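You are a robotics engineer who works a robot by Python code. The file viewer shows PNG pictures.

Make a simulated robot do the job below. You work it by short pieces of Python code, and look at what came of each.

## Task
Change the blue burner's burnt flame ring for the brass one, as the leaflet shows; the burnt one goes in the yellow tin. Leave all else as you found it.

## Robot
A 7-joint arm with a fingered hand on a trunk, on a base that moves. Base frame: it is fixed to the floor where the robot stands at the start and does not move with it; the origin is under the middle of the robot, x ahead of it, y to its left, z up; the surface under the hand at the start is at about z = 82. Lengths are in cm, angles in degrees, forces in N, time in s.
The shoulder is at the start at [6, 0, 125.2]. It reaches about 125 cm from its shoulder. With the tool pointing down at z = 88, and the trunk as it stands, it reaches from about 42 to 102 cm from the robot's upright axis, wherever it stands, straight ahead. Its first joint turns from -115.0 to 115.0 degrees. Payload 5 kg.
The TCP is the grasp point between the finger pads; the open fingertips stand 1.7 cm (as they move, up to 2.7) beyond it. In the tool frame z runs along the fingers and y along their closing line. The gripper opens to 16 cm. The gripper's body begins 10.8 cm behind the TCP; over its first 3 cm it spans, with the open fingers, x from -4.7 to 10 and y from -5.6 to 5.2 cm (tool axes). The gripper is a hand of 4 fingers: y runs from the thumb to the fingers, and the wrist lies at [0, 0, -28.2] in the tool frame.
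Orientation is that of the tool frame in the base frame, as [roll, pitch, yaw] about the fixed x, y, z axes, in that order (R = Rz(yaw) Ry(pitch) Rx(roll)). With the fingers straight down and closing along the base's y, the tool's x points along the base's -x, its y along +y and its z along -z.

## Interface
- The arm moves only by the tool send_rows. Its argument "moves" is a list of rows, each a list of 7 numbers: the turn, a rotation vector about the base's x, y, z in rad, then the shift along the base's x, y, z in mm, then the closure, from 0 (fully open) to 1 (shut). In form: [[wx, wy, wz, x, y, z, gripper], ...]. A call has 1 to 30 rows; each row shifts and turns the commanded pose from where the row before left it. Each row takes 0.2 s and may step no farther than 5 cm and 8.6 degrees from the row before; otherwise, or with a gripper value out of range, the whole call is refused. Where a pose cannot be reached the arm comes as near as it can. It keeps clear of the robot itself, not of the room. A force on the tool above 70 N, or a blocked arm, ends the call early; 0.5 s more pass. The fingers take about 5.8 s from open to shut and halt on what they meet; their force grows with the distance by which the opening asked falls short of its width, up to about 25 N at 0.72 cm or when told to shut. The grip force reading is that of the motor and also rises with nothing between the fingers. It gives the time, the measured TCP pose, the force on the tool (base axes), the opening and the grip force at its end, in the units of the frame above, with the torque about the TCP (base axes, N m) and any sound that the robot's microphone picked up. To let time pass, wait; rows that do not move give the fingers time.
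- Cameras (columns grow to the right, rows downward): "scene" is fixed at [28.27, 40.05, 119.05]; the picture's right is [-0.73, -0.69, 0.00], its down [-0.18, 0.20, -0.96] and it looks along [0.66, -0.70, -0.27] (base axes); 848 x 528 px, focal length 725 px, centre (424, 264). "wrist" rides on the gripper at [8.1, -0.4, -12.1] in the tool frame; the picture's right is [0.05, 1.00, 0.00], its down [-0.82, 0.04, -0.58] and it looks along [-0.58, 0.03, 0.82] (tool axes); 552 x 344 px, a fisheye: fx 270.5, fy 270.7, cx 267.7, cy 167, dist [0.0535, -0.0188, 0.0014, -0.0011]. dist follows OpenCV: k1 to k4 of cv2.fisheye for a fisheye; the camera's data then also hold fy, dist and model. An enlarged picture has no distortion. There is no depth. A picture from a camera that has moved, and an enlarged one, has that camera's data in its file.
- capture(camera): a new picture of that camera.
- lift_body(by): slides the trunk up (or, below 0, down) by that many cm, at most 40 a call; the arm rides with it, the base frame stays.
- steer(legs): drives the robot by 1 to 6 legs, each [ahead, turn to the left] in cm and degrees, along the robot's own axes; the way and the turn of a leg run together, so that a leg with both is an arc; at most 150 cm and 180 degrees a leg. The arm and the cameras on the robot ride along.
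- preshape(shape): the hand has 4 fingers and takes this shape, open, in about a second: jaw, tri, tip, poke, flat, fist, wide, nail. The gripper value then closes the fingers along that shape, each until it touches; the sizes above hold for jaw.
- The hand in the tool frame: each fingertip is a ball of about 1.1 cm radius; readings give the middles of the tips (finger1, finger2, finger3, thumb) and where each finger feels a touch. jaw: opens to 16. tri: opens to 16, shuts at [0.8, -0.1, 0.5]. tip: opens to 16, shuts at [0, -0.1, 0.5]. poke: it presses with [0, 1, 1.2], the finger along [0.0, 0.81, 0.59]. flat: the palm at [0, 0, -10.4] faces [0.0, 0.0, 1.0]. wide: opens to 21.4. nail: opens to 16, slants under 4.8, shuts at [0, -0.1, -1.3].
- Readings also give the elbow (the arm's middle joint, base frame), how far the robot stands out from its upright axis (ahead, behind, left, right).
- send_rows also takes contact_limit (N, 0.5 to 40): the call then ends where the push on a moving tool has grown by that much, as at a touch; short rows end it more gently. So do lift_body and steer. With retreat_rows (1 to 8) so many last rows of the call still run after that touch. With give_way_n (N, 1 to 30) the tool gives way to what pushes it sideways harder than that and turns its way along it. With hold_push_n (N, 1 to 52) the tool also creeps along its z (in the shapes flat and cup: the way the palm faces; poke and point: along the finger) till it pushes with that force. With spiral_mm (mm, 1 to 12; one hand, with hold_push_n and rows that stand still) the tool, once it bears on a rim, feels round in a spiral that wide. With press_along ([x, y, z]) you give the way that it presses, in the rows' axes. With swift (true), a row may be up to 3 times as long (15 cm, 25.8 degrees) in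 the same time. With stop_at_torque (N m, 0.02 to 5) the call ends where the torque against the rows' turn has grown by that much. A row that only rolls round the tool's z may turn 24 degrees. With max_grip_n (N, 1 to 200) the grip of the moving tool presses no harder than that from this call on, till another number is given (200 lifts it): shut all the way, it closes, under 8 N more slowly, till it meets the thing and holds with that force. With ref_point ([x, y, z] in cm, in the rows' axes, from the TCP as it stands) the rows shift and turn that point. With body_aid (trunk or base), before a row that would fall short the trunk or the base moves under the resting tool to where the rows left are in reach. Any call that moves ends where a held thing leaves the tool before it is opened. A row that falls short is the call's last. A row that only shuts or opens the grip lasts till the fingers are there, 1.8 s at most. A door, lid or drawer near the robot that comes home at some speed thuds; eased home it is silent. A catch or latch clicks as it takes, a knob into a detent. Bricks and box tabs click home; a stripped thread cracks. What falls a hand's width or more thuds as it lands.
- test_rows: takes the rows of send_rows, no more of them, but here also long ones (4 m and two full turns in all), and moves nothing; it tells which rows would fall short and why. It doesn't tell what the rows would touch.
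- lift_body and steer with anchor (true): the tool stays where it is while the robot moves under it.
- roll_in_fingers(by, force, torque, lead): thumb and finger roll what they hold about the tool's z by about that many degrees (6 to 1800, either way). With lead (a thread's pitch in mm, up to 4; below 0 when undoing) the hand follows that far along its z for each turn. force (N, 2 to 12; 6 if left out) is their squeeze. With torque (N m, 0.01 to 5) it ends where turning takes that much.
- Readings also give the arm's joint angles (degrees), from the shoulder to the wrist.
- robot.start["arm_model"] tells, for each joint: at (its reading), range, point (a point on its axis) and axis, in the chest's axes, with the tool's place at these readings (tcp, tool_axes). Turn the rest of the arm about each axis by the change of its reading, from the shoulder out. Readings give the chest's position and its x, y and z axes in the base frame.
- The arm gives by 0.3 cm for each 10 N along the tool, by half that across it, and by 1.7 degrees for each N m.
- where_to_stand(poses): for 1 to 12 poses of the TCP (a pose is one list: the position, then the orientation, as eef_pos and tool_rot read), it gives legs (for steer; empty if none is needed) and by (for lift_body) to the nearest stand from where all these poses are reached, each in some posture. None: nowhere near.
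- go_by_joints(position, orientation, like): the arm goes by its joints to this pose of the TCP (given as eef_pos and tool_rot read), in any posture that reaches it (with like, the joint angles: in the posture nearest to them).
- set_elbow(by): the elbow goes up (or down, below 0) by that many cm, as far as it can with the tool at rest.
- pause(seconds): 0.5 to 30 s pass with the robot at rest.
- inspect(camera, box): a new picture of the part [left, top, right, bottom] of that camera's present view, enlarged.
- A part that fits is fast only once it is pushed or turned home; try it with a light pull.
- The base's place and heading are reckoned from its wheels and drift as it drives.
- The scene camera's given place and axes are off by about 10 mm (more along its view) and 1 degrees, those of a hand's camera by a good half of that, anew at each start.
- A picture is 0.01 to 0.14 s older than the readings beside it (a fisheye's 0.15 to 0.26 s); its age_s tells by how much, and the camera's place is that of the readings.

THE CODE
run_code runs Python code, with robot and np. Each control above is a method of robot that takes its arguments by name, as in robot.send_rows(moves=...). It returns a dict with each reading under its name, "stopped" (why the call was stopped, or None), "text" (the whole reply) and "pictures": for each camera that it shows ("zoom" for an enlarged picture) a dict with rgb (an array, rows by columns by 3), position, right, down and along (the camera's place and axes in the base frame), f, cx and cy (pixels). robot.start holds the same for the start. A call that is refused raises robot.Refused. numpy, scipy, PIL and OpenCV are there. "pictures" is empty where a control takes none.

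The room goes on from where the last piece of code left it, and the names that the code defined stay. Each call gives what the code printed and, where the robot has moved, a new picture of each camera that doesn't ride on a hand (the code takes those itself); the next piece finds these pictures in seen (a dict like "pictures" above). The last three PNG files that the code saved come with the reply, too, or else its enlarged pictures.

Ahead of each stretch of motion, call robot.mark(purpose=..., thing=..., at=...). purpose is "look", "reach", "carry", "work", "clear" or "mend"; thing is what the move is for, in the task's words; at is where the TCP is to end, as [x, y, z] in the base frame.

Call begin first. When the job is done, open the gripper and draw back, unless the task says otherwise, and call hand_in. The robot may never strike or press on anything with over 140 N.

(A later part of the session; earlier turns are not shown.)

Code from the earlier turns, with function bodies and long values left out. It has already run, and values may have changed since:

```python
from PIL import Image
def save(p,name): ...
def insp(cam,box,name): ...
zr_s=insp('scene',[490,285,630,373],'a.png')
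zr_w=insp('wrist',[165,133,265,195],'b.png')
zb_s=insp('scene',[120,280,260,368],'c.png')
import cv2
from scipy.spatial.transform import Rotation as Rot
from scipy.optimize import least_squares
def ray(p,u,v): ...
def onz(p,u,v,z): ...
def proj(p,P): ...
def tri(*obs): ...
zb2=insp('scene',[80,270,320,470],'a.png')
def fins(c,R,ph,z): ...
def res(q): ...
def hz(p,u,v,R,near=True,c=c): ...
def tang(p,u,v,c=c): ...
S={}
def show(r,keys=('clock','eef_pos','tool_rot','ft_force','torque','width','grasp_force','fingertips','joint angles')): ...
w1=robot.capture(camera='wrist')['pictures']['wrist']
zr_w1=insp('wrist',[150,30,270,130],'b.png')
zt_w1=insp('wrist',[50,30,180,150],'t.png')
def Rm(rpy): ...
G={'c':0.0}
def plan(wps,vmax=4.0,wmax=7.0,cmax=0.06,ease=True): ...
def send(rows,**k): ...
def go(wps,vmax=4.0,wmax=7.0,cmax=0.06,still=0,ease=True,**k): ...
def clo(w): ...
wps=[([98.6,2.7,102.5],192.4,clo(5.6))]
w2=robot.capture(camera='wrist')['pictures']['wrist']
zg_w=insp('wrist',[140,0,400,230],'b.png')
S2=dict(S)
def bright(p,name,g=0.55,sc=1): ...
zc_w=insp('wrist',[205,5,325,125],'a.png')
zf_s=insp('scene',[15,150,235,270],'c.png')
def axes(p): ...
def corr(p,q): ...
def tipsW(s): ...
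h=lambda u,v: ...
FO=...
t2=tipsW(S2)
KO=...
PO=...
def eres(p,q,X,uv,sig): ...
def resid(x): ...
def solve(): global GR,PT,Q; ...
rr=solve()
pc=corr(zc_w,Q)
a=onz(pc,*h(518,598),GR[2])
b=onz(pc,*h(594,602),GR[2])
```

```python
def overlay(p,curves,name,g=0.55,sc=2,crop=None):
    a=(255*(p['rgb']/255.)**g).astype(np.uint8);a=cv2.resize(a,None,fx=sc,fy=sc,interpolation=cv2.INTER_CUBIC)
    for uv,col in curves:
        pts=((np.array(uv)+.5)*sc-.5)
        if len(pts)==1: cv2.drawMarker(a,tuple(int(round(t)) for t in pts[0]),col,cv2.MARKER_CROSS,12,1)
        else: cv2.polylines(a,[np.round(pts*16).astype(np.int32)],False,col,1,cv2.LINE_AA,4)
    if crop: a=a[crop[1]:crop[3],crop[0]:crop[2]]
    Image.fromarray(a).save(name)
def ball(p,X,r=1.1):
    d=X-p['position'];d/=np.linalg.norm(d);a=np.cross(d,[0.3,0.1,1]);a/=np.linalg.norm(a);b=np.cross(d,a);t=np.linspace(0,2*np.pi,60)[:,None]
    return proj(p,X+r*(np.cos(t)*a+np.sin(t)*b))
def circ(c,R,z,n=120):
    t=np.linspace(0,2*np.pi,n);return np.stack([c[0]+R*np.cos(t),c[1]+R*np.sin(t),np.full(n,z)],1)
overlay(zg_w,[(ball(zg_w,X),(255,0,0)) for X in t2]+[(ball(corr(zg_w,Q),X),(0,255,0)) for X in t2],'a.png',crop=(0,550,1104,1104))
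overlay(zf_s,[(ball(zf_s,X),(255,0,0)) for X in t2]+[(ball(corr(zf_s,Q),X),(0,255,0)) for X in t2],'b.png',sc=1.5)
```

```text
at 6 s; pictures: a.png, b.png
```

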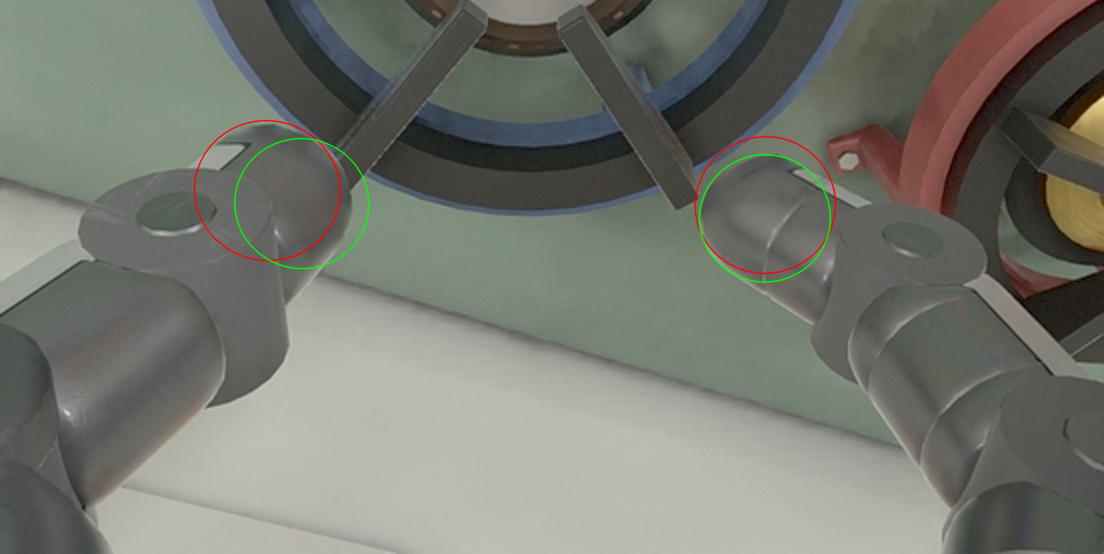

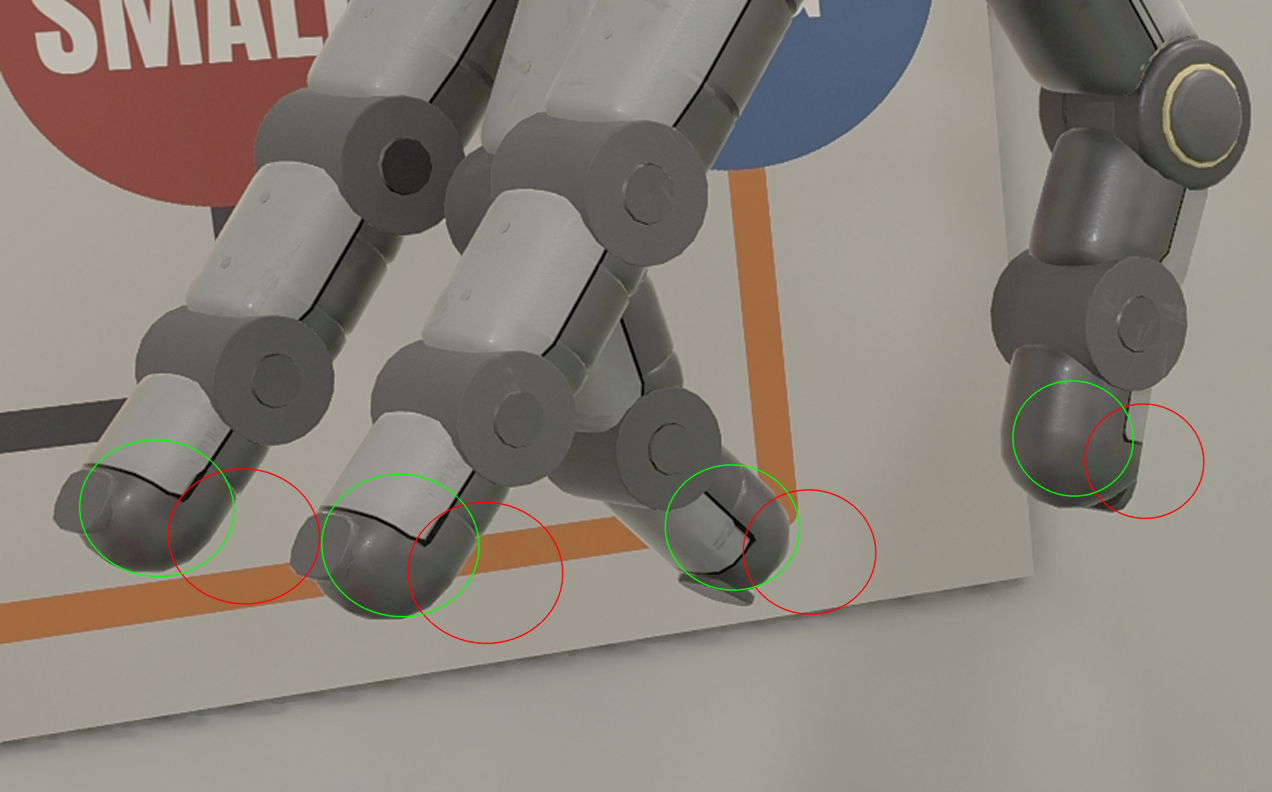

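```python
h15=lambda u,v:((u+.5)/1.5-.5,(v+.5)/1.5-.5)
EO=[(zg_w,t2[3],1,h(u,v+550)) for u,v in[(351,198),(340,165),(315,138),(345,235)]]+[(zg_w,t2[1],0,h(u,v+550)) for u,v in[(699,210),(706,185),(730,163),(708,245),(722,262)]]
for k,pts in {2:[(150,572),(190,562),(110,558)],0:[(385,618),(430,606),(345,603)],1:[(789,535),(778,500),(775,570)],3:[(1002,440),(1020,485),(1065,507)]}.items():
    EO+=[(zf_s,t2[k],int(k==3),h15(*uv)) for uv in pts]
RAD=[1.05,1.22]
def resid(x):
    q=x[:12];g=x[12:18];R=[q[:6]/np.array([.7,.7,1.2,.7,.7,.7]),q[6:]/np.array([.4,.4,.6,.4,.4,.4])]
    for p,io,k,uv in FO: R.append(eres(p,q,fins(g[:2],g[3] if io=='o' else g[4],g[5],g[2])[k],uv,0.04))
    for i,(n,ob) in enumerate(PO.items()):
        for p,u,v in ob: R.append(eres(p,q,x[18+3*i:21+3*i],(u,v),0.3 if p is zr_w else 0.07))
    for p,X,k,uv in EO:
        o,d=ray(corr(p,q),*uv);R.append([(np.linalg.norm(np.cross(X-o,d))-RAD[k])/0.1])
    return np.concatenate(R)
rr=solve();print(rr.fun[-21:])
pc=corr(zg_w,Q)
for n,(u,v,z) in dict(ledge_l=(272,400,89.0),ledge_r=(784,440,89.0),ledge_far=(520,674,88.6),gi=(545,131,90.9),go=(545,45,90.9),gofar=(520,760,90.9),gifar=(520,721,90.9),pin=(435,260,90),bodyl=(364,410,87.6),bodyr=(694,420,87.6)).items():
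    X=onz(pc,*h(u,v),z);d=X[:2]-GR[:2];print(n,X,round(np.linalg.norm(d),2),round(np.degrees(np.arctan2(d[1],d[0]))%360,1))
```

```text
Q [ 0.02  0.17  0.15 -0.1   0.87 -0.14 -0.07 -0.27 -1.14  0.02 -0.22  0.09] 
sd [0.4  0.21 0.22 0.15 0.25 0.16 0.1  0.1  0.11 0.28 0.29 0.25] 
grate [97.22  1.85 92.86  8.42  2.06 47.55] [0.08 0.05 0.06 0.03 0.01 0.26]
{'hole': (array([ 79.32, -41.2 ,  84.96]), array([0.19, 0.17, 0.21])), 'fn': (array([ 77.88, -47.06,  84.25]), array([0.2 , 0.21, 0.23])), 'ff': (array([ 79.2 , -47.2 ,  84.27]), array([0.21, 0.21, 0.23])), 'bc': (array([ 72.2 , -33.28,  82.85]), array([0.17, 0.15, 0.19]))}
rms 0.781759045203705 max 3.031224897985847
[-2.72 -1.42  0.57 -3.03 -0.54  0.28  0.8  -1.5  -1.61 -0.6  -1.14 -0.27
  0.61 -0.82  1.27 -1.17 -1.33 -0.59  0.49  0.66  0.69]
ledge_l [97.47 -5.12 89.  ] 6.97 272.1
ledge_r [94.9  8.4 89. ] 6.95 109.5
ledge_far [103.87   3.29  88.6 ] 6.81 12.2
gi [89.96  0.35 90.9 ] 7.41 191.7
go [88.57 -0.03 90.9 ] 8.85 192.2
gofar [105.58   3.78  90.9 ] 8.58 13.0
gifar [104.22   3.43  90.9 ] 7.18 12.7
pin [93.03 -1.51 90.  ] 5.36 218.7
bodyl [97.46 -2.88 87.6 ] 4.74 272.9
bodyr [95.31  6.16 87.6 ] 4.71 113.9
at 6 s; pictures: none, as the robot has not moved
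```

```python
def xh(y): return np.array([np.cos(np.radians(y)),np.sin(np.radians(y))])
YG=GR[5]+144
pg=GR[:2]-0.85*xh(YG)
robot.mark(purpose='reach',thing='pan support of the blue burner',at=[*map(float,pg),92.6])
r=go([([*pg,96.0],YG,clo(5.0))],vmax=2.0)
S3=dict(S)
zg_w3=insp('wrist',[150,20,380,250],'a.png');bright(zg_w3,'a.png',sc=2)
zf_s3=insp('scene',[110,240,270,340],'b.png')
t3=tipsW(S3)
def finc(p,g=None):
    g=GR if g is None else g
    out=[]
    for k in range(5):
        a=g[5]+72*k;e=xh(a);n=xh(a+90)
        out.append((proj(p,np.array([[*(g[:2]+R*e+s*0.39*n),g[2]] for R,s in[(g[4],1),(g[3],1),(g[3],-1),(g[4],-1),(g[4],1)]])),(0,255,0)))
    return out
def tipc(p,t): return [(ball(p,X,RAD[int(i==3)]),(255,255,0)) for i,X in enumerate(t)]
pc=corr(zg_w3,Q);overlay(zg_w3,finc(pc)+tipc(pc,t3),'a.png')
pc=corr(zf_s3,Q);overlay(zf_s3,finc(pc)+tipc(pc,t3),'b.png',sc=1.5)
```

```text
clock: 8.0
eef_pos: [97.85, 2.17, 96.17]
tool_rot: [179.9, 0.0, -168.2]
ft_force: [0.7, 0.7, -0.2]
torque: [0.0, 0.0, -0.02]
width: 5.05
grasp_force: 0.0
shape: tip
fingertips: [[3.01, 12.49, -1.51], [0.02, 3.65, 0.56], [-3.04, 12.45, -1.5], [0.01, -3.82, 0.41]]
joint angles: [11.7, 55.5, 21.9, 77.9, -23.1, 51.0, -85.5]
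elbow: [60.74, -7.21, 150.43]
joints allow a turn about the tool's z of: [310.0, -100.0]
trunk travel left (down, up): [-60.7, 38.3]
robot x, y, heading: [12.01, -0.05, 0.0]
stands out: [92.4, 31.0, 35.0, 35.0]
chest position: [11.94, -0.03, 125.2]
chest axes: [[1.0, 0.0007, -0.0001], [-0.0007, 1.0, 0.0], [0.0001, 0.0, 1.0]]
at 8 s; pictures: scene, a.png, b.png
```

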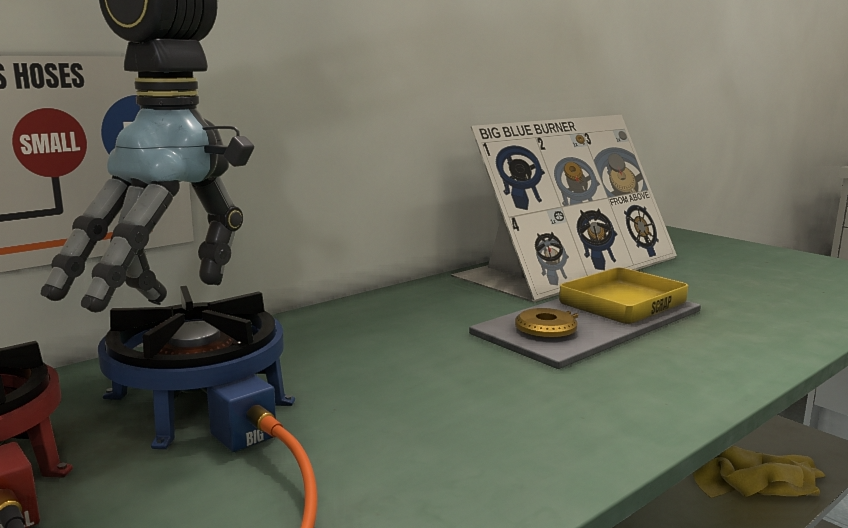

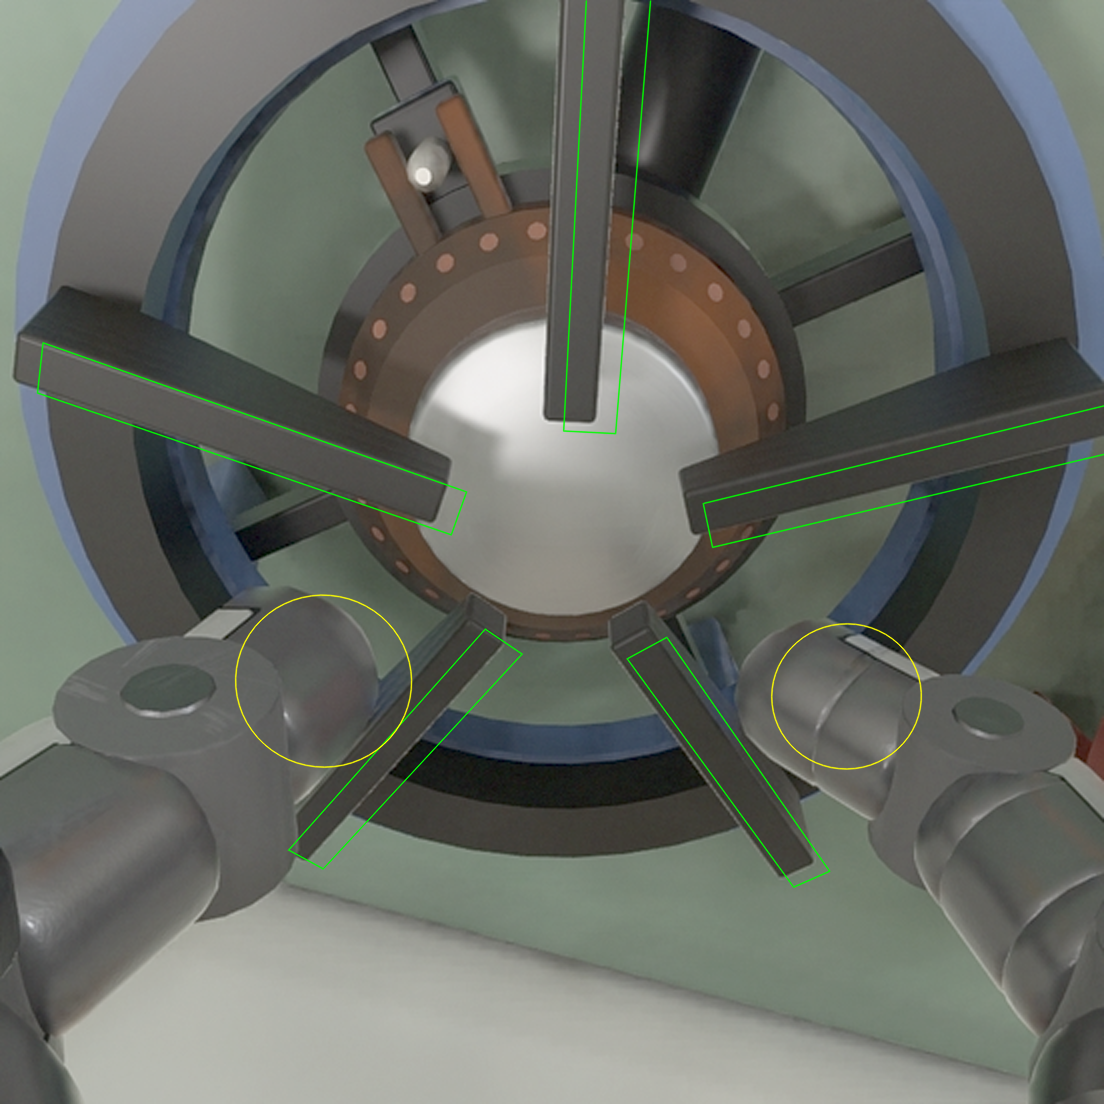

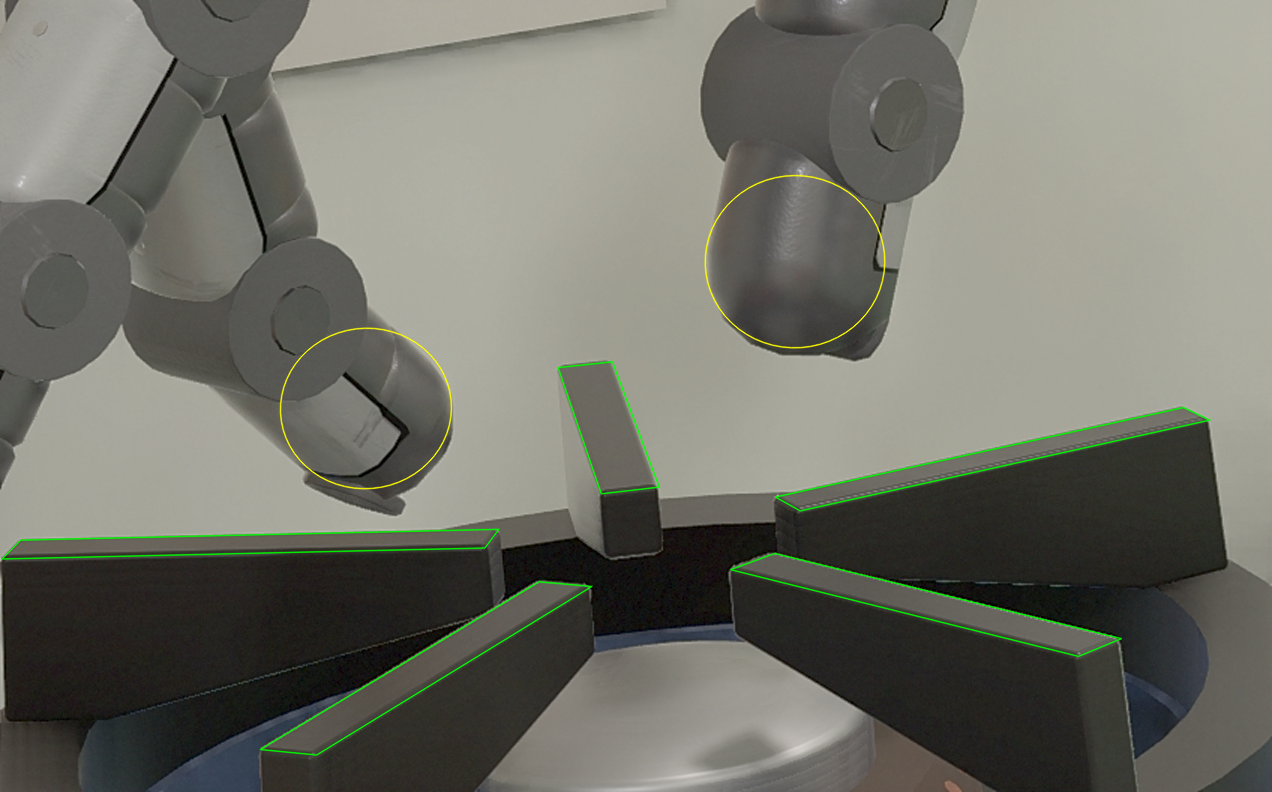

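```python
for p,s in[(zr_w,robot.start),(zg_w,S2),(zc_w,S2),(zg_w3,S3)]:
    Ri=Rm(s['tool_rot']).inv();print(Ri.apply(p['position']-np.array(s['eef_pos'])),np.round(Ri.apply(axes(p).T),4).tolist())
for i in range(2):
    r=robot.capture(camera='wrist');print(r['text']);print(r['pictures']['wrist']['position'])
print(zg_w3['position'],zg_w3['f'],zg_w3['cx'],zg_w3['cy'],zg_w['f'],zg_w['cx'],zg_w['cy'])
```

```text
[  8.15  -0.25 -12.16] [[0.0509, 0.9987, -0.002], [-0.8155, 0.0404, -0.5774], [-0.5766, 0.031, 0.8164]]
[  8.11  -0.35 -12.15] [[0.0506, 0.9988, -0.0021], [-0.8161, 0.0401, -0.5765], [-0.5756, 0.031, 0.8171]]
[  8.11  -0.35 -12.15] [[0.0506, 0.9988, -0.0021], [-0.8161, 0.0401, -0.5765], [-0.5756, 0.031, 0.8171]]
[  8.    -0.67 -12.07] [[0.0519, 0.9987, -0.0003], [-0.815, 0.0422, -0.5777], [-0.577, 0.0301, 0.8162]]
taken
[ 90.16  -0.14 108.24]
taken
[ 90.16  -0.14 108.24]
[ 90.16  -0.14 108.24] 558.5 283.1 359.4 469.7 270.0 393.8
at 8 s; pictures: none, as the robot has not moved
```

```python
CT=np.array([8.1,-0.4,-12.12]);CA=np.array([[0.0511,0.9987,-0.0015],[-0.8155,0.0409,-0.5772],[-0.5764,0.0307,0.8166]]).T
CA=Rot.from_matrix(CA)
def state(s,p):
    R1=Rm(s['tool_rot']);R2=Rot.from_matrix(axes(p))*CA.inv();R=Rot.from_rotvec(0.5*(R2*R1.inv()).as_rotvec())*R1
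    return dict(p=0.5*(np.array(s['eef_pos'])+p['position']-R.apply(CT)),R=R,tips=np.array(s['fingertips']))
ST={0:state(robot.start,zr_w),1:state(dict(eef_pos=[72.7,-32.46,110.53],tool_rot=[180,.1,180],fingertips=S['fingertips']),zr_w1),2:state(S2,zg_w),3:state(S3,zg_w3)}
for p,k in[(zr_w,0),(zr_w1,1),(zt_w1,1),(w1,1),(zg_w,2),(zc_w,2),(w2,2),(zg_w3,3)]: p['st']=k
DS={}
def pose(k,ds=None):
    d=(DS if ds is None else ds).get(k,np.zeros(6));return ST[k]['p']+d[:3],Rot.from_rotvec(np.radians(d[3:]))*ST[k]['R']
def cam(p,q=None,ds=None):
    q=Q if q is None else q
    if 'st' in p:
        P,R=pose(p['st'],ds);p=dict(p);p['position']=P+R.apply(CT);p['right'],p['down'],p['along']=(R*CA).as_matrix().T
    return corr(p,q)
def tipsS(k,ds=None):
    P,R=pose(k,ds);return P+R.apply(ST[k]['tips'])
FO+=[(zg_w3,'i',2,h(569,421)),(zg_w3,'i',3,h(439,503)),(zg_w3,'o',3,h(17,357)),(zg_w3,'i',4,h(487,634)),(zg_w3,'i',0,h(630,641)),(zg_w3,'o',0,h(797,870)),(zg_w3,'i',1,h(689,514))]
EO=[(zg_w,2,3,h(u,v+550)) for u,v in[(351,198),(340,165),(315,138),(345,235)]]+[(zg_w,2,1,h(u,v+550)) for u,v in[(699,210),(706,185),(730,163),(708,245),(722,262)]]
for k,pts in {2:[(150,572),(190,562),(110,558)],0:[(385,618),(430,606),(345,603)],1:[(789,535),(778,500),(775,570)],3:[(1002,440),(1020,485),(1065,507)]}.items(): EO+=[(zf_s,2,k,h15(*uv)) for uv in pts]
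for k,pts in {1:[(452,415),(437,360),(432,470)],3:[(706,265),(728,325),(795,355)]}.items(): EO+=[(zf_s3,3,k,h15(*uv)) for uv in pts]
for k,pts in {1:[(738,690),(748,655),(775,630),(750,735)],3:[(378,680),(362,630),(335,603),(365,730)]}.items(): EO+=[(zg_w3,3,k,h(*uv)) for uv in pts]
def solve():
    global Q,GR,PT,DS
    ks=list(ST);nP=len(PO);tk=sorted({(s,k) for _,s,k,_ in EO})
    def unpack(x):
        return x[:12],x[12:18],x[18:18+3*nP].reshape(-1,3),{k:x[18+3*nP+6*i:24+3*nP+6*i] for i,k in enumerate(ks)},x[18+3*nP+6*len(ks):].reshape(-1,3)
    def resid(x):
        q,g,pts,ds,dt=unpack(x);C={}
        def cc(p):
            if id(p) not in C: C[id(p)]=cam(p,q,ds)
            return C[id(p)]
        def er(p,X,uv,sig):
            pc=cc(p);return (proj(pc,X)[0]-np.array(uv))*((X-pc['position'])@pc['along'])/p['f']/sig
        R=[q[:6]/np.array([.7,.7,1.2,.7,.7,.7]),q[6:]/np.array([.4,.4,.7,.4,.4,.4]),(dt/np.array([.05,.08,.05])).ravel()]
        for k in ks: R.append(ds[k]/(np.array([.3,.3,.1,.1,.1,.3]) if k==0 else np.array([.08,.08,.08,.08,.08,.08])))
        for p,io,k,uv in FO: R.append(er(p,fins(g[:2],g[3] if io=='o' else g[4],g[5],g[2])[k],uv,0.03))
        for i,ob in enumerate(PO.values()):
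            for p,u,v in ob: R.append(er(p,pts[i],(u,v),0.05))
        T={k:tipsS(k,ds) for k in ks}
        for p,s,k,uv in EO:
            o,d=ray(cc(p),*uv);R.append([(np.linalg.norm(np.cross(T[s][k]+dt[tk.index((s,k))]-o,d))-RAD[int(k==3)])/0.07])
        return np.concatenate(R)
    x0=np.r_[Q,GR,np.concatenate([tri(*[(cam(p),u,v) for p,u,v in ob])[0] for ob in PO.values()]),np.zeros(6*len(ks)+3*len(tk))]
    r=least_squares(resid,x0);sd=np.sqrt(np.diag(np.linalg.inv(r.jac.T@r.jac)))
    Q,GR,pts,DS,dt=unpack(r.x);PT=dict(zip(PO,pts))
    print('Q',Q,'\nsd',sd[:12],'\ngrate',GR,sd[12:18])
    for i,n in enumerate(PO): print(n,PT[n],sd[18+3*i:21+3*i])
    print({k:v[:3] for k,v in DS.items()});print('rms',np.sqrt(np.mean(r.fun**2)),'max',np.abs(r.fun).max());return r
RAD=[1.08,1.22]
rr=solve();print(pose(3)[0],pose(3)[1].as_euler('xyz',degrees=True))
print('fin inner bottom',tri((cam(zf_s3),*h15(634,556)),(cam(zg_w3),*h(490,605))))
print('cap near top',hz(cam(zb_s),450,360,2.65,c=GR[:2]),hz(cam(zb_s),450,402,2.7,c=GR[:2]))
```

```text
Q [ 0.1   0.29  0.59  0.03  0.77 -0.15  0.09 -0.23 -1.19  0.01 -0.32 -0.01] 
sd [0.38 0.18 0.26 0.12 0.24 0.13 0.08 0.07 0.09 0.22 0.25 0.23] 
grate [97.08  1.84 92.97  8.39  2.06 47.65] [0.07 0.07 0.07 0.03 0.01 0.25]
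hole [ 79.5  -41.07  85.13] [0.18 0.17 0.18]
fn [ 78.04 -46.91  84.39] [0.19 0.2  0.2 ]
ff [ 79.36 -47.05  84.42] [0.2  0.21 0.2 ]
bc [ 72.36 -33.16  83.01] [0.16 0.15 0.17]
{0: array([-0.11,  0.04,  0.01]), 1: array([ 0.06,  0.02, -0.  ]), 2: array([-0.12, -0.09, -0.  ]), 3: array([ 0.07,  0.06, -0.  ])}
rms 0.7459162077501457 max 2.228342733983265
[98.    2.11 96.14] [ 179.9     0.05 -168.19]
fin inner bottom (array([98.97,  1.  , 92.  ]), [0.0, 0.0])
cap near top [94.74  3.08 90.2 ] [94.73  3.16 89.44]
at 8 s; pictures: none, as the robot has not moved
```

```python
EST={'p':pose(3)[0].copy(),'R':pose(3)[1]}
def sync():
    S['eef_pos']=EST['p'].tolist();S['tool_rot']=EST['R'].as_euler('xyz',degrees=True).tolist()
def send(rows,**k):
    r=robot.send_rows(moves=rows,**k);G['c']=rows[-1][6]
    S.update({kk:v for kk,v in r.items() if kk!='pictures'});G['last']={kk:v for kk,v in r.items() if kk!='pictures'}
    print('\n'.join(l for l in r['text'].split('\n') if not l.startswith(('elbow','trunk','robot x','stands','chest','shape'))))
    p=EST['p']+np.array(rows)[:,3:6].sum(0)/10;R=EST['R']
    for w in rows: R=Rot.from_rotvec(w[:3])*R
    pm=np.array(r['eef_pos']);Rme=Rm(r['tool_rot'])
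    a=1.0 if (r.get('stopped') or 'hold_push_n' in k or 'give_way_n' in k or np.linalg.norm(pm-p)>0.5) else 0.3
    EST['p']=p+a*(pm-p);EST['R']=Rot.from_rotvec(a*(Rme*R.inv()).as_rotvec())*R;sync()
    print('stopped:',r.get('stopped'),'| aimed',p,'est',EST['p'],'\n')
    return r
sync()
YG=GR[5]+144;pg=GR[:2]-0.82*xh(YG)
robot.mark(purpose='reach',thing='pan support of the blue burner',at=[*map(float,pg),92.7])
r=go([([*pg,92.7],YG,clo(4.4))],vmax=1.0,contact_limit=6)
if not r['stopped']:
    rows=[[0,0,0,0,0,0,clo(2.0)]]*4
    r=send(rows,max_grip_n=20)
p=insp('wrist',[150,60,380,290],'a.png');bright(p,'a.png',sc=1.5)
p=insp('scene',[110,270,270,370],'b.png');bright(p,'b.png')
```

```text
clock: 9.8
eef_pos: [97.85, 1.97, 92.6]
tool_rot: [179.8, 0.0, -168.2]
ft_force: [0.2, -0.2, -0.4]
torque: [-0.03, -0.02, 0.04]
width: 4.62
grasp_force: 0.2
fingertips: [[3.0, 12.24, -1.21], [0.0, 3.24, 0.66], [-3.03, 12.26, -1.16], [0.01, -3.5, 0.46]]
joint angles: [11.3, 57.8, 21.2, 77.9, -23.8, 48.6, -85.1]
joints allow a turn about the tool's z of: [310.0, -100.0]
stopped: None | aimed [97.89  2.   92.7 ] est [97.87  1.99 92.67] 

clock: 11.7
eef_pos: [97.96, 1.54, 92.78]
tool_rot: [179.9, 0.1, -168.2]
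ft_force: [0.1, -6.1, 1.5]
mean force: [0.18, -1.67, 0.05]
torque: [0.05, -0.04, 0.1]
width: 1.1
grasp_force: 3.1
fingertips: [[2.99, 10.41, 0.13], [0.01, 0.37, 0.15], [-3.07, 9.7, 0.39], [-0.01, -1.85, 0.29]]
touch: [-, [-0.66, 1.64, -0.21], -, [0.34, -1.18, 0.32]]
joint angles: [11.5, 57.8, 21.1, 78.0, -23.9, 48.5, -85.3]
joints allow a turn about the tool's z of: [310.0, -100.0]
stopped: None | aimed [97.87  1.99 92.67] est [97.9   1.86 92.7 ]
at 12 s; pictures: scene, a.png, b.png
```

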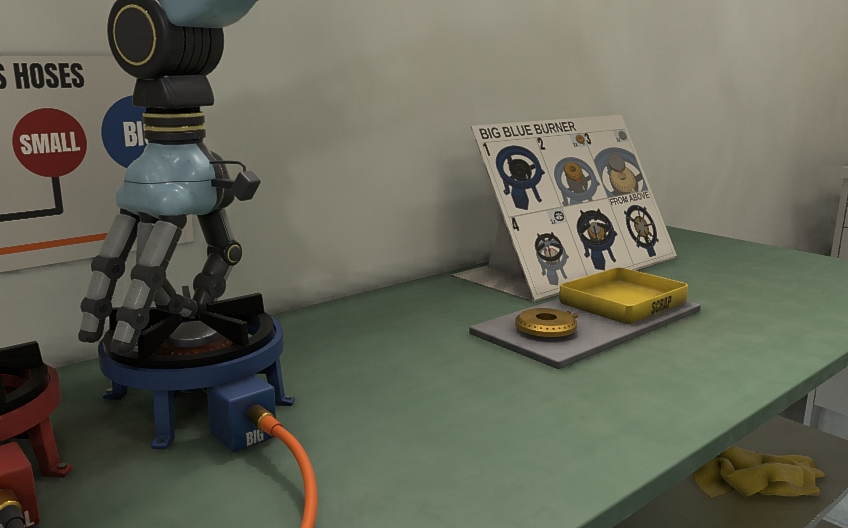

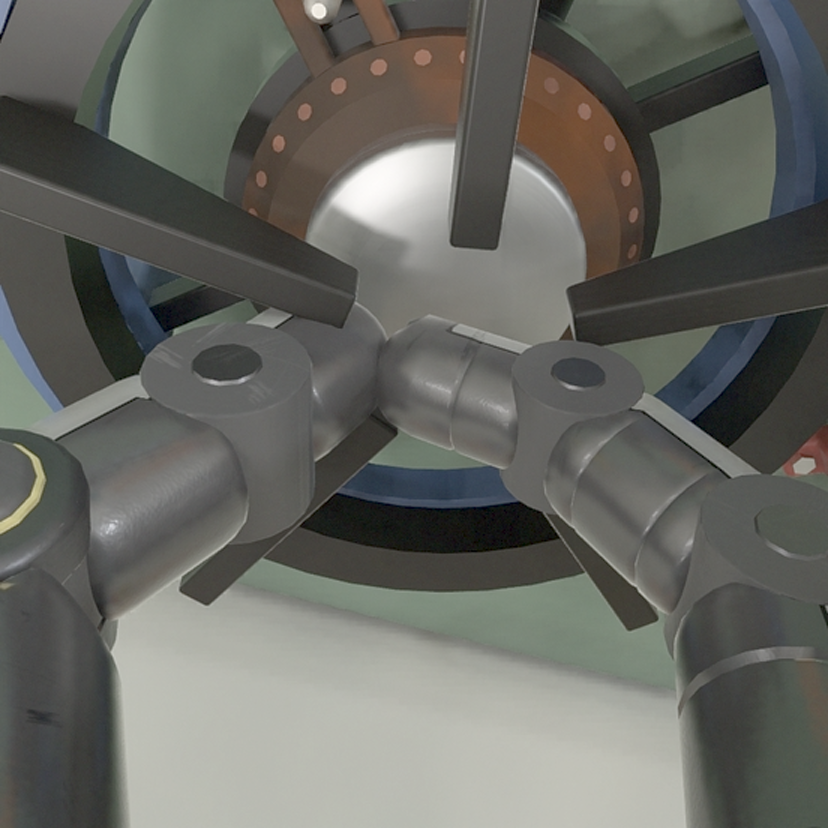

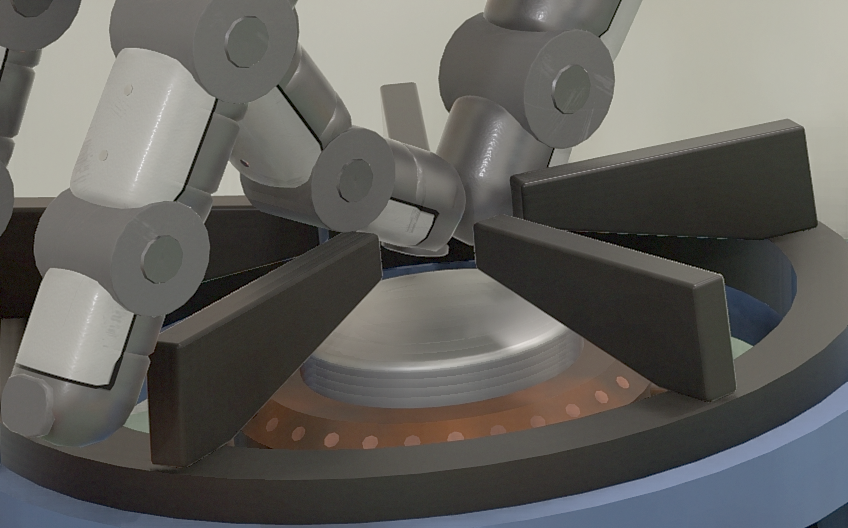

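```python
p=insp('scene',[80,270,320,470],'a.png');bright(p,'a.png')
p=robot.capture(camera='wrist')['pictures']['wrist'];bright(p,'b.png',sc=2)
```

```text
at 12 s; pictures: a.png, b.png
```

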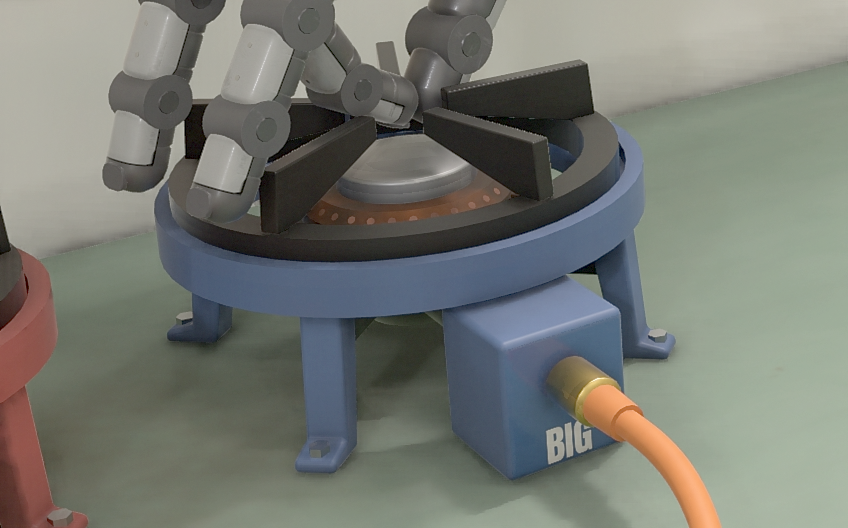

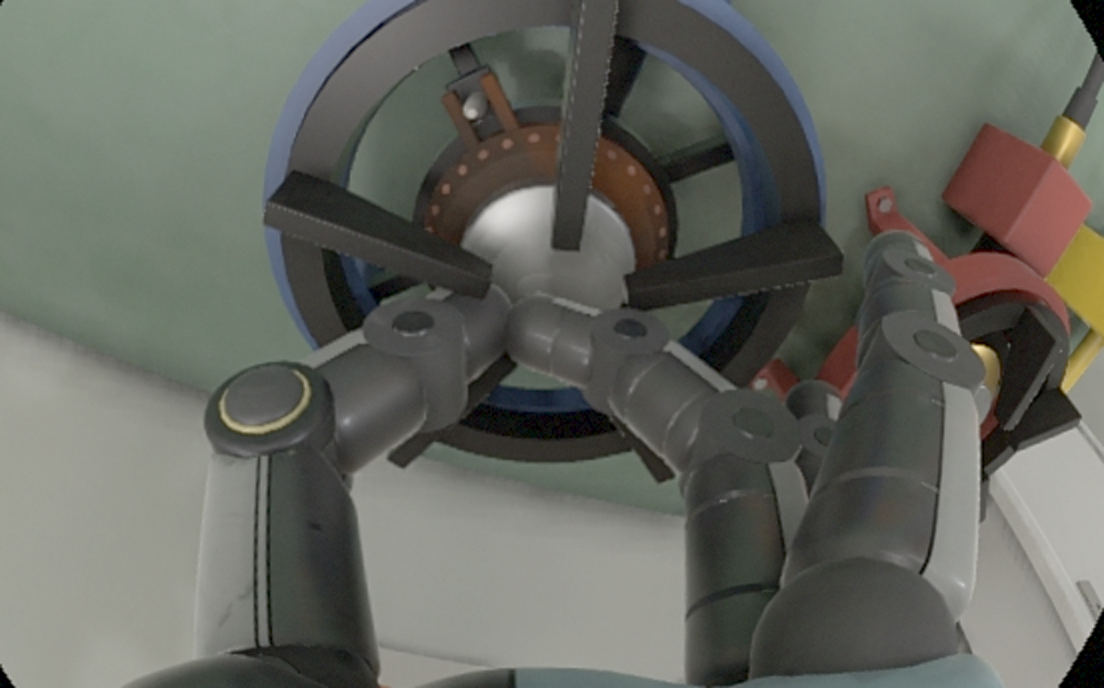

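```python
pc=cam(zg_w)
for z in (88,90): print('red edge',onz(pc,*h(905,720),z),onz(pc,*h(960,590),z),onz(pc,*h(1060,495),z))
robot.mark(purpose='mend',thing='pan support of the blue burner',at=[97.9,2.0,92.7])
EST['p']=np.array([97.88,1.97,92.68]);sync()
r=send([[0,0,0,0,0,0,clo(w)] for w in (3.5,5.5)])
p=insp('scene',[110,270,270,370],'b.png');bright(p,'b.png')
```

```text
red edge [102.38  16.29  88.  ] [97.71 15.73 88.  ] [94.32 17.05 88.  ]
red edge [101.47  15.13  90.  ] [97.14 14.61 90.  ] [94.   15.83 90.  ]
clock: 15.1
eef_pos: [98.03, 1.71, 92.7]
tool_rot: [179.9, 0.1, -168.2]
ft_force: [-0.6, 0.4, 0.0]
mean force: [0.28, -6.23, 2.54]
torque: [0.03, -0.02, 0.02]
width: 5.55
grasp_force: 0.0
fingertips: [[2.99, 11.85, -1.0], [-0.08, 3.93, 0.65], [-2.97, 12.43, -1.47], [-0.05, -3.95, 0.42]]
joint angles: [11.5, 57.9, 21.2, 77.8, -23.8, 48.6, -85.3]
joints allow a turn about the tool's z of: [310.0, -100.0]
stopped: None | aimed [97.88  1.97 92.68] est [97.92  1.89 92.69]
at 15 s; pictures: scene, b.png
```

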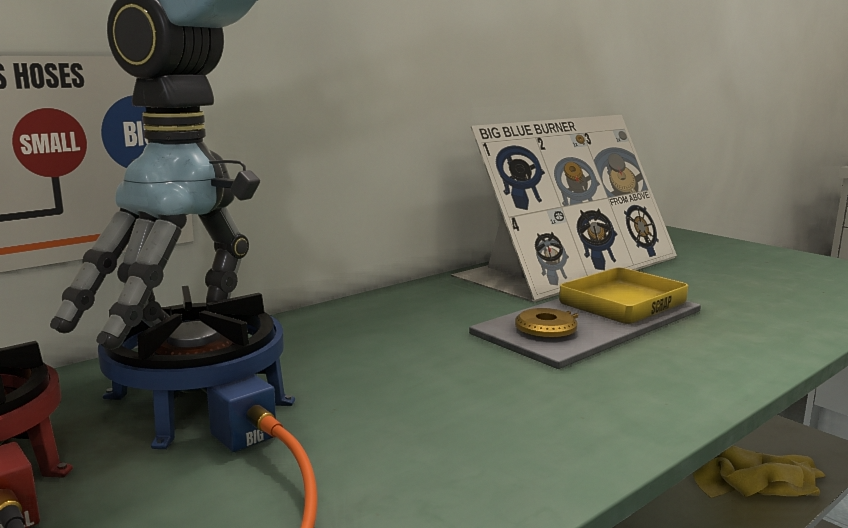

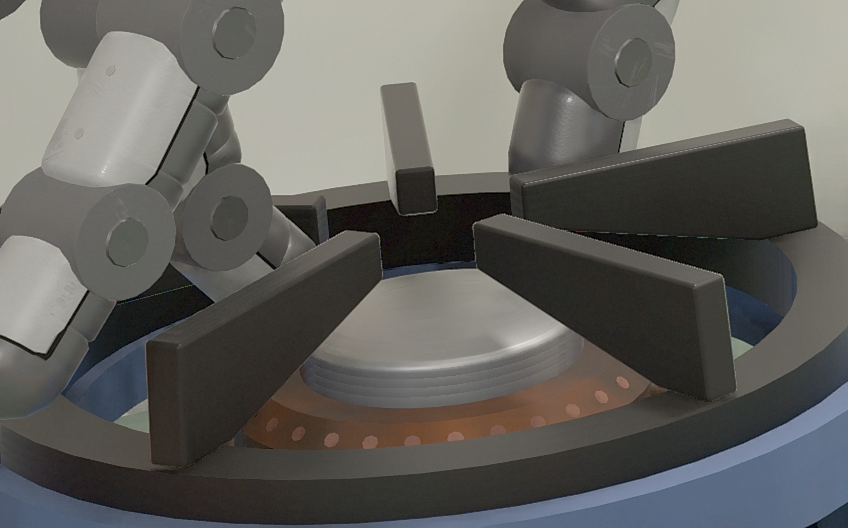

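```python
robot.mark(purpose='mend',thing='pan support of the blue burner',at=[97.1,2.2,96.5])
r=go([([97.9,1.95,94.8],None,None),([97.1,2.2,96.6],181.5,None)],vmax=1.5,wmax=5)
r=show(robot.preshape(shape='wide'));G['c']=0.0
def snap(k,box,name=None,r=None):
    p=robot.inspect(camera='wrist',box=box)['pictures']['zoom']
    if k not in ST: ST[k]=state(r or G['last'],p)
    p['st']=k
    if name: bright(p,name,sc=2)
    return p
zg_w4=snap(4,[130,0,400,260],'a.png',r);sync()
zf_s4=insp('scene',[60,240,320,400],'b.png');bright(zf_s4,'b.png',sc=1.5)
```

```text
clock: 16.7
eef_pos: [97.01, 2.36, 96.62]
tool_rot: [179.9, 0.2, -178.6]
ft_force: [-0.3, -0.8, -0.2]
torque: [0.0, -0.02, 0.04]
width: 5.54
grasp_force: 0.1
fingertips: [[2.99, 11.85, -1.0], [-0.01, 3.81, 0.59], [-2.97, 12.43, -1.47], [-0.05, -3.95, 0.42]]
joint angles: [10.3, 53.7, 19.5, 80.2, -20.6, 49.3, -76.1]
joints allow a turn about the tool's z of: [300.0, -120.0]
stopped: None | aimed [97.1  2.2 96.6] est [97.07  2.25 96.61] 

clock: 17.6
eef_pos: [97.02, 2.35, 96.62]
tool_rot: [179.9, 0.2, -178.6]
ft_force: [0.4, -0.3, 0.6]
torque: [0.01, -0.01, -0.01]
width: 16.14
grasp_force: 0.0
shape: wide
fingertips: [[3.03, 11.57, -0.67], [-0.07, 11.52, -0.98], [-3.02, 11.87, -1.25], [0.0, -11.32, -1.08]]
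joint angles: [10.3, 53.7, 19.5, 80.2, -20.6, 49.3, -76.1]
elbow: [60.0, -5.95, 151.53]
trunk travel left (down, up): [-60.7, 38.3]
robot x, y, heading: [12.01, -0.05, 0.0]
stands out: [91.3, 31.0, 35.0, 35.0]
chest position: [11.95, -0.03, 125.2]
chest axes: [[1.0, 0.0007, -0.0001], [-0.0007, 1.0, -0.0001], [0.0001, 0.0001, 1.0]]
at 18 s; pictures: scene, a.png, b.png
```

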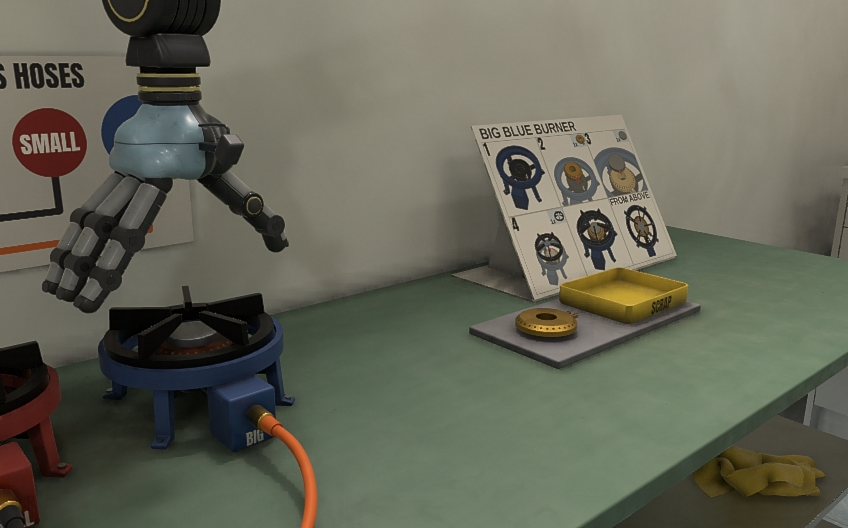

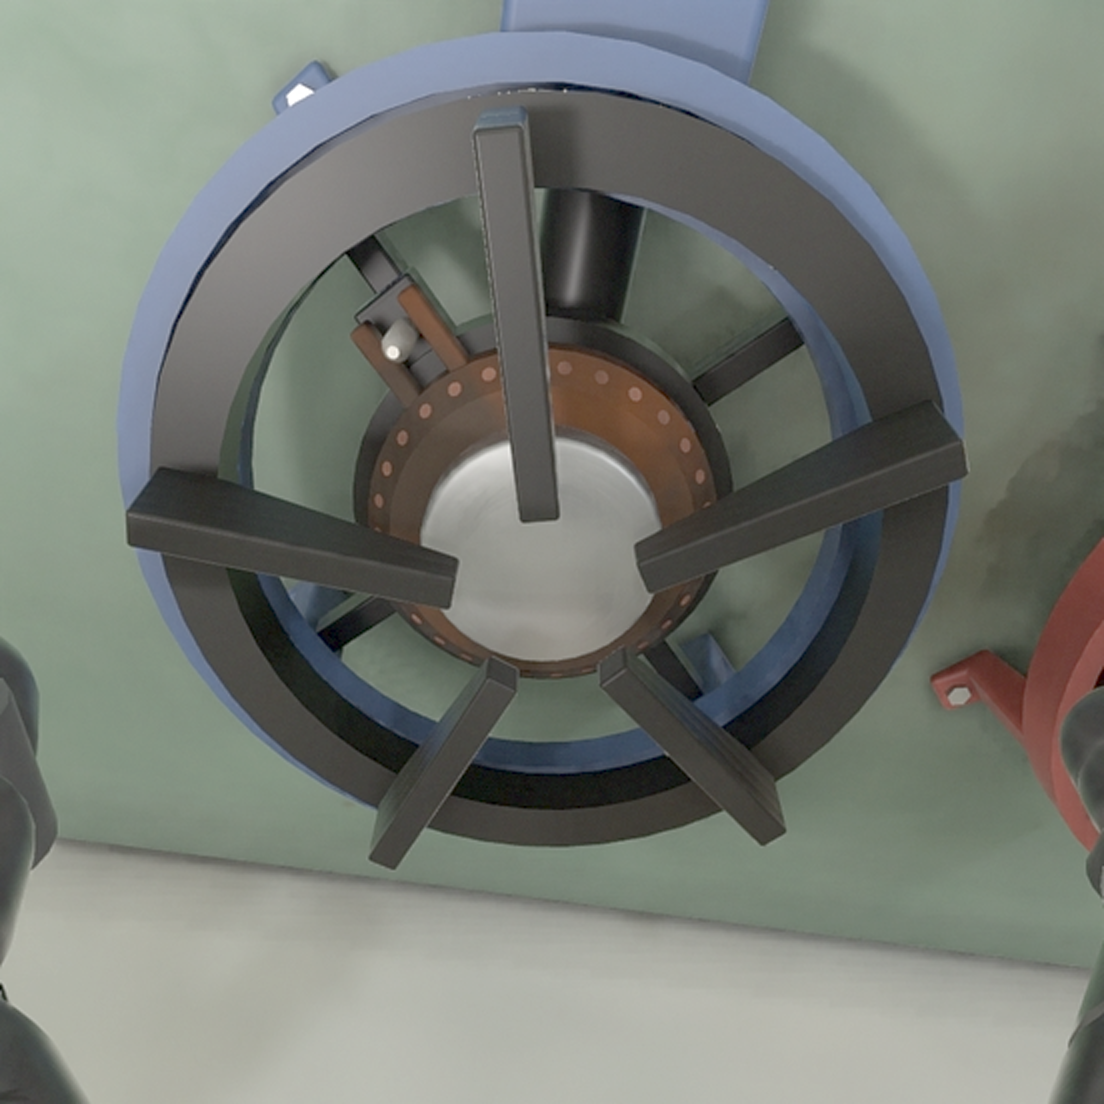

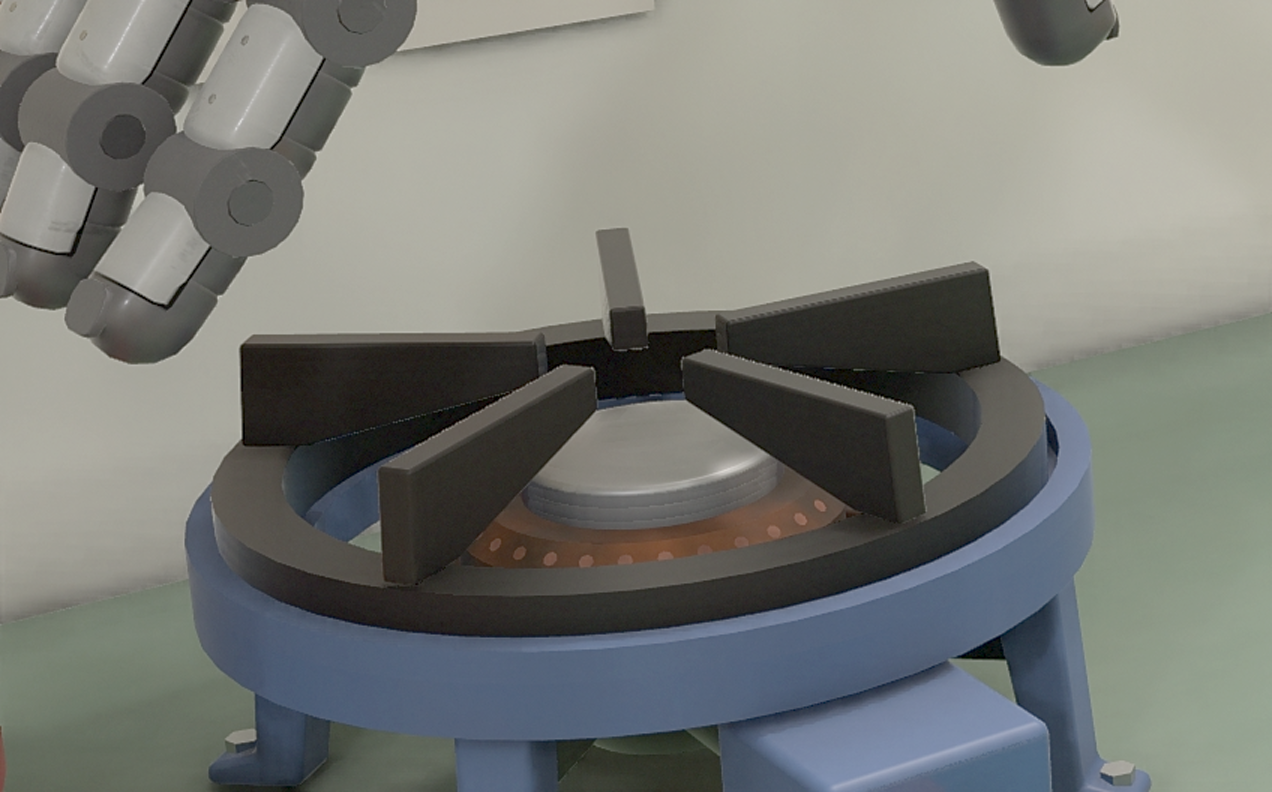

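```python
def fitcirc(obs,x0,fixz=None):
    O=[ray(cam(p),*uv) for p,uvs in obs for uv in uvs]
    def f(x):
        z=x[2] if fixz is None else fixz
        return np.array([(np.linalg.norm((o+d*(z-o[2])/d[2])[:2]-x[:2])-x[3]) for o,d in O]+[0.001*(x[2]-z)])
    r=least_squares(f,x0);return r.x,round(float(np.sqrt(np.mean(r.fun**2))),3)
H=lambda L:[h(*a) for a in L];H15=lambda L:[h15(*a) for a in L]
print('grate rim',fitcirc([(zf_s4,H15([(212,490),(240,540),(330,577),(500,596),(700,585),(900,535),(1000,475),(1045,420)])),(zg_w4,H([(149,450),(175,330),(300,168),(600,93),(800,185),(905,315),(948,520),(900,665),(660,834),(550,846),(450,833),(300,757),(200,650)]))],[97,2,91,8.8]))
print('blue rim',fitcirc([(zf_s4,H15([(186,545),(230,597),(350,635),(530,651),(750,630),(950,565),(1060,495),(1090,440)])),(zg_w4,H([(530,31),(350,72),(200,205),(800,112),(900,240),(240,712),(935,590)]))],[97,2,90,9.6]))
pc=cam(zg_w4)
I=np.array([onz(pc,*h(*uv),GR[2]) for uv in[(539,520),(454,591),(503,686),(615,679),(644,578)]]);print(I.mean(0))
for uv in[(500,127),(128,530),(382,863),(777,837),(967,460)]:
    d=onz(pc,*h(*uv),GR[2])[:2]-I.mean(0)[:2];print(np.linalg.norm(d),np.degrees(np.arctan2(d[1],d[0]))%360)
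print('pin tip',tri((cam(zc_w),*h(342,249)),(cam(zg_w3),*h(423,176)),(cam(zg_w4),*h(393,352))))
```

```text
grate rim (array([97.07,  2.02, 90.6 ,  8.86]), 0.092)
blue rim (array([96.95,  1.92, 89.79,  9.56]), 0.103)
[97.06  2.05 92.97]
8.488952273798283 188.8722442655352
8.498789567871846 261.51179366954756
8.429468620267523 332.80774357894256
8.393513260663559 45.618868227025125
8.461379170625552 116.79236668347416
pin tip (array([92.96, -1.56, 89.61]), [0.03, 0.03, 0.05])
at 18 s; pictures: none, as the robot has not moved
```

```python
cg=np.array([97.07,2.05])
pc=cam(zf_s4)
print('grate top',hz(pc,*h15(500,596),8.86,c=cg),'blue top',hz(pc,*h15(530,651),9.58,c=np.array([97.0,1.9])))
robot.mark(purpose='reach',thing='pan support of the blue burner',at=[97.07,2.1,91.3])
r=go([([97.07,2.1,93.2],179.6,0.11)],vmax=1.2,still=2)
zg_w5=snap(5,[40,0,500,330],'a.png')
zf_s5=insp('scene',[60,240,320,400],'b.png');bright(zf_s5,'b.png',sc=1.5)
```

```text
grate top [91.14  8.63 90.62] blue top [90.16  8.61 89.73]
clock: 20.1
eef_pos: [97.12, 2.21, 93.28]
tool_rot: [179.9, 0.3, 179.7]
ft_force: [0.6, -0.5, -0.4]
mean force: [-0.25, 0.02, -0.25]
torque: [-0.02, 0.01, 0.01]
width: 19.17
grasp_force: 0.0
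fingertips: [[2.96, 10.61, -0.37], [-0.04, 10.62, -0.4], [-2.99, 10.63, -0.46], [-0.01, -10.75, -0.67]]
joint angles: [9.8, 56.2, 18.4, 79.9, -20.9, 47.0, -74.4]
joints allow a turn about the tool's z of: [290.0, -120.0]
stopped: None | aimed [97.07  2.1  93.2 ] est [97.08  2.13 93.22]
at 20 s; pictures: scene, a.png, b.png
```

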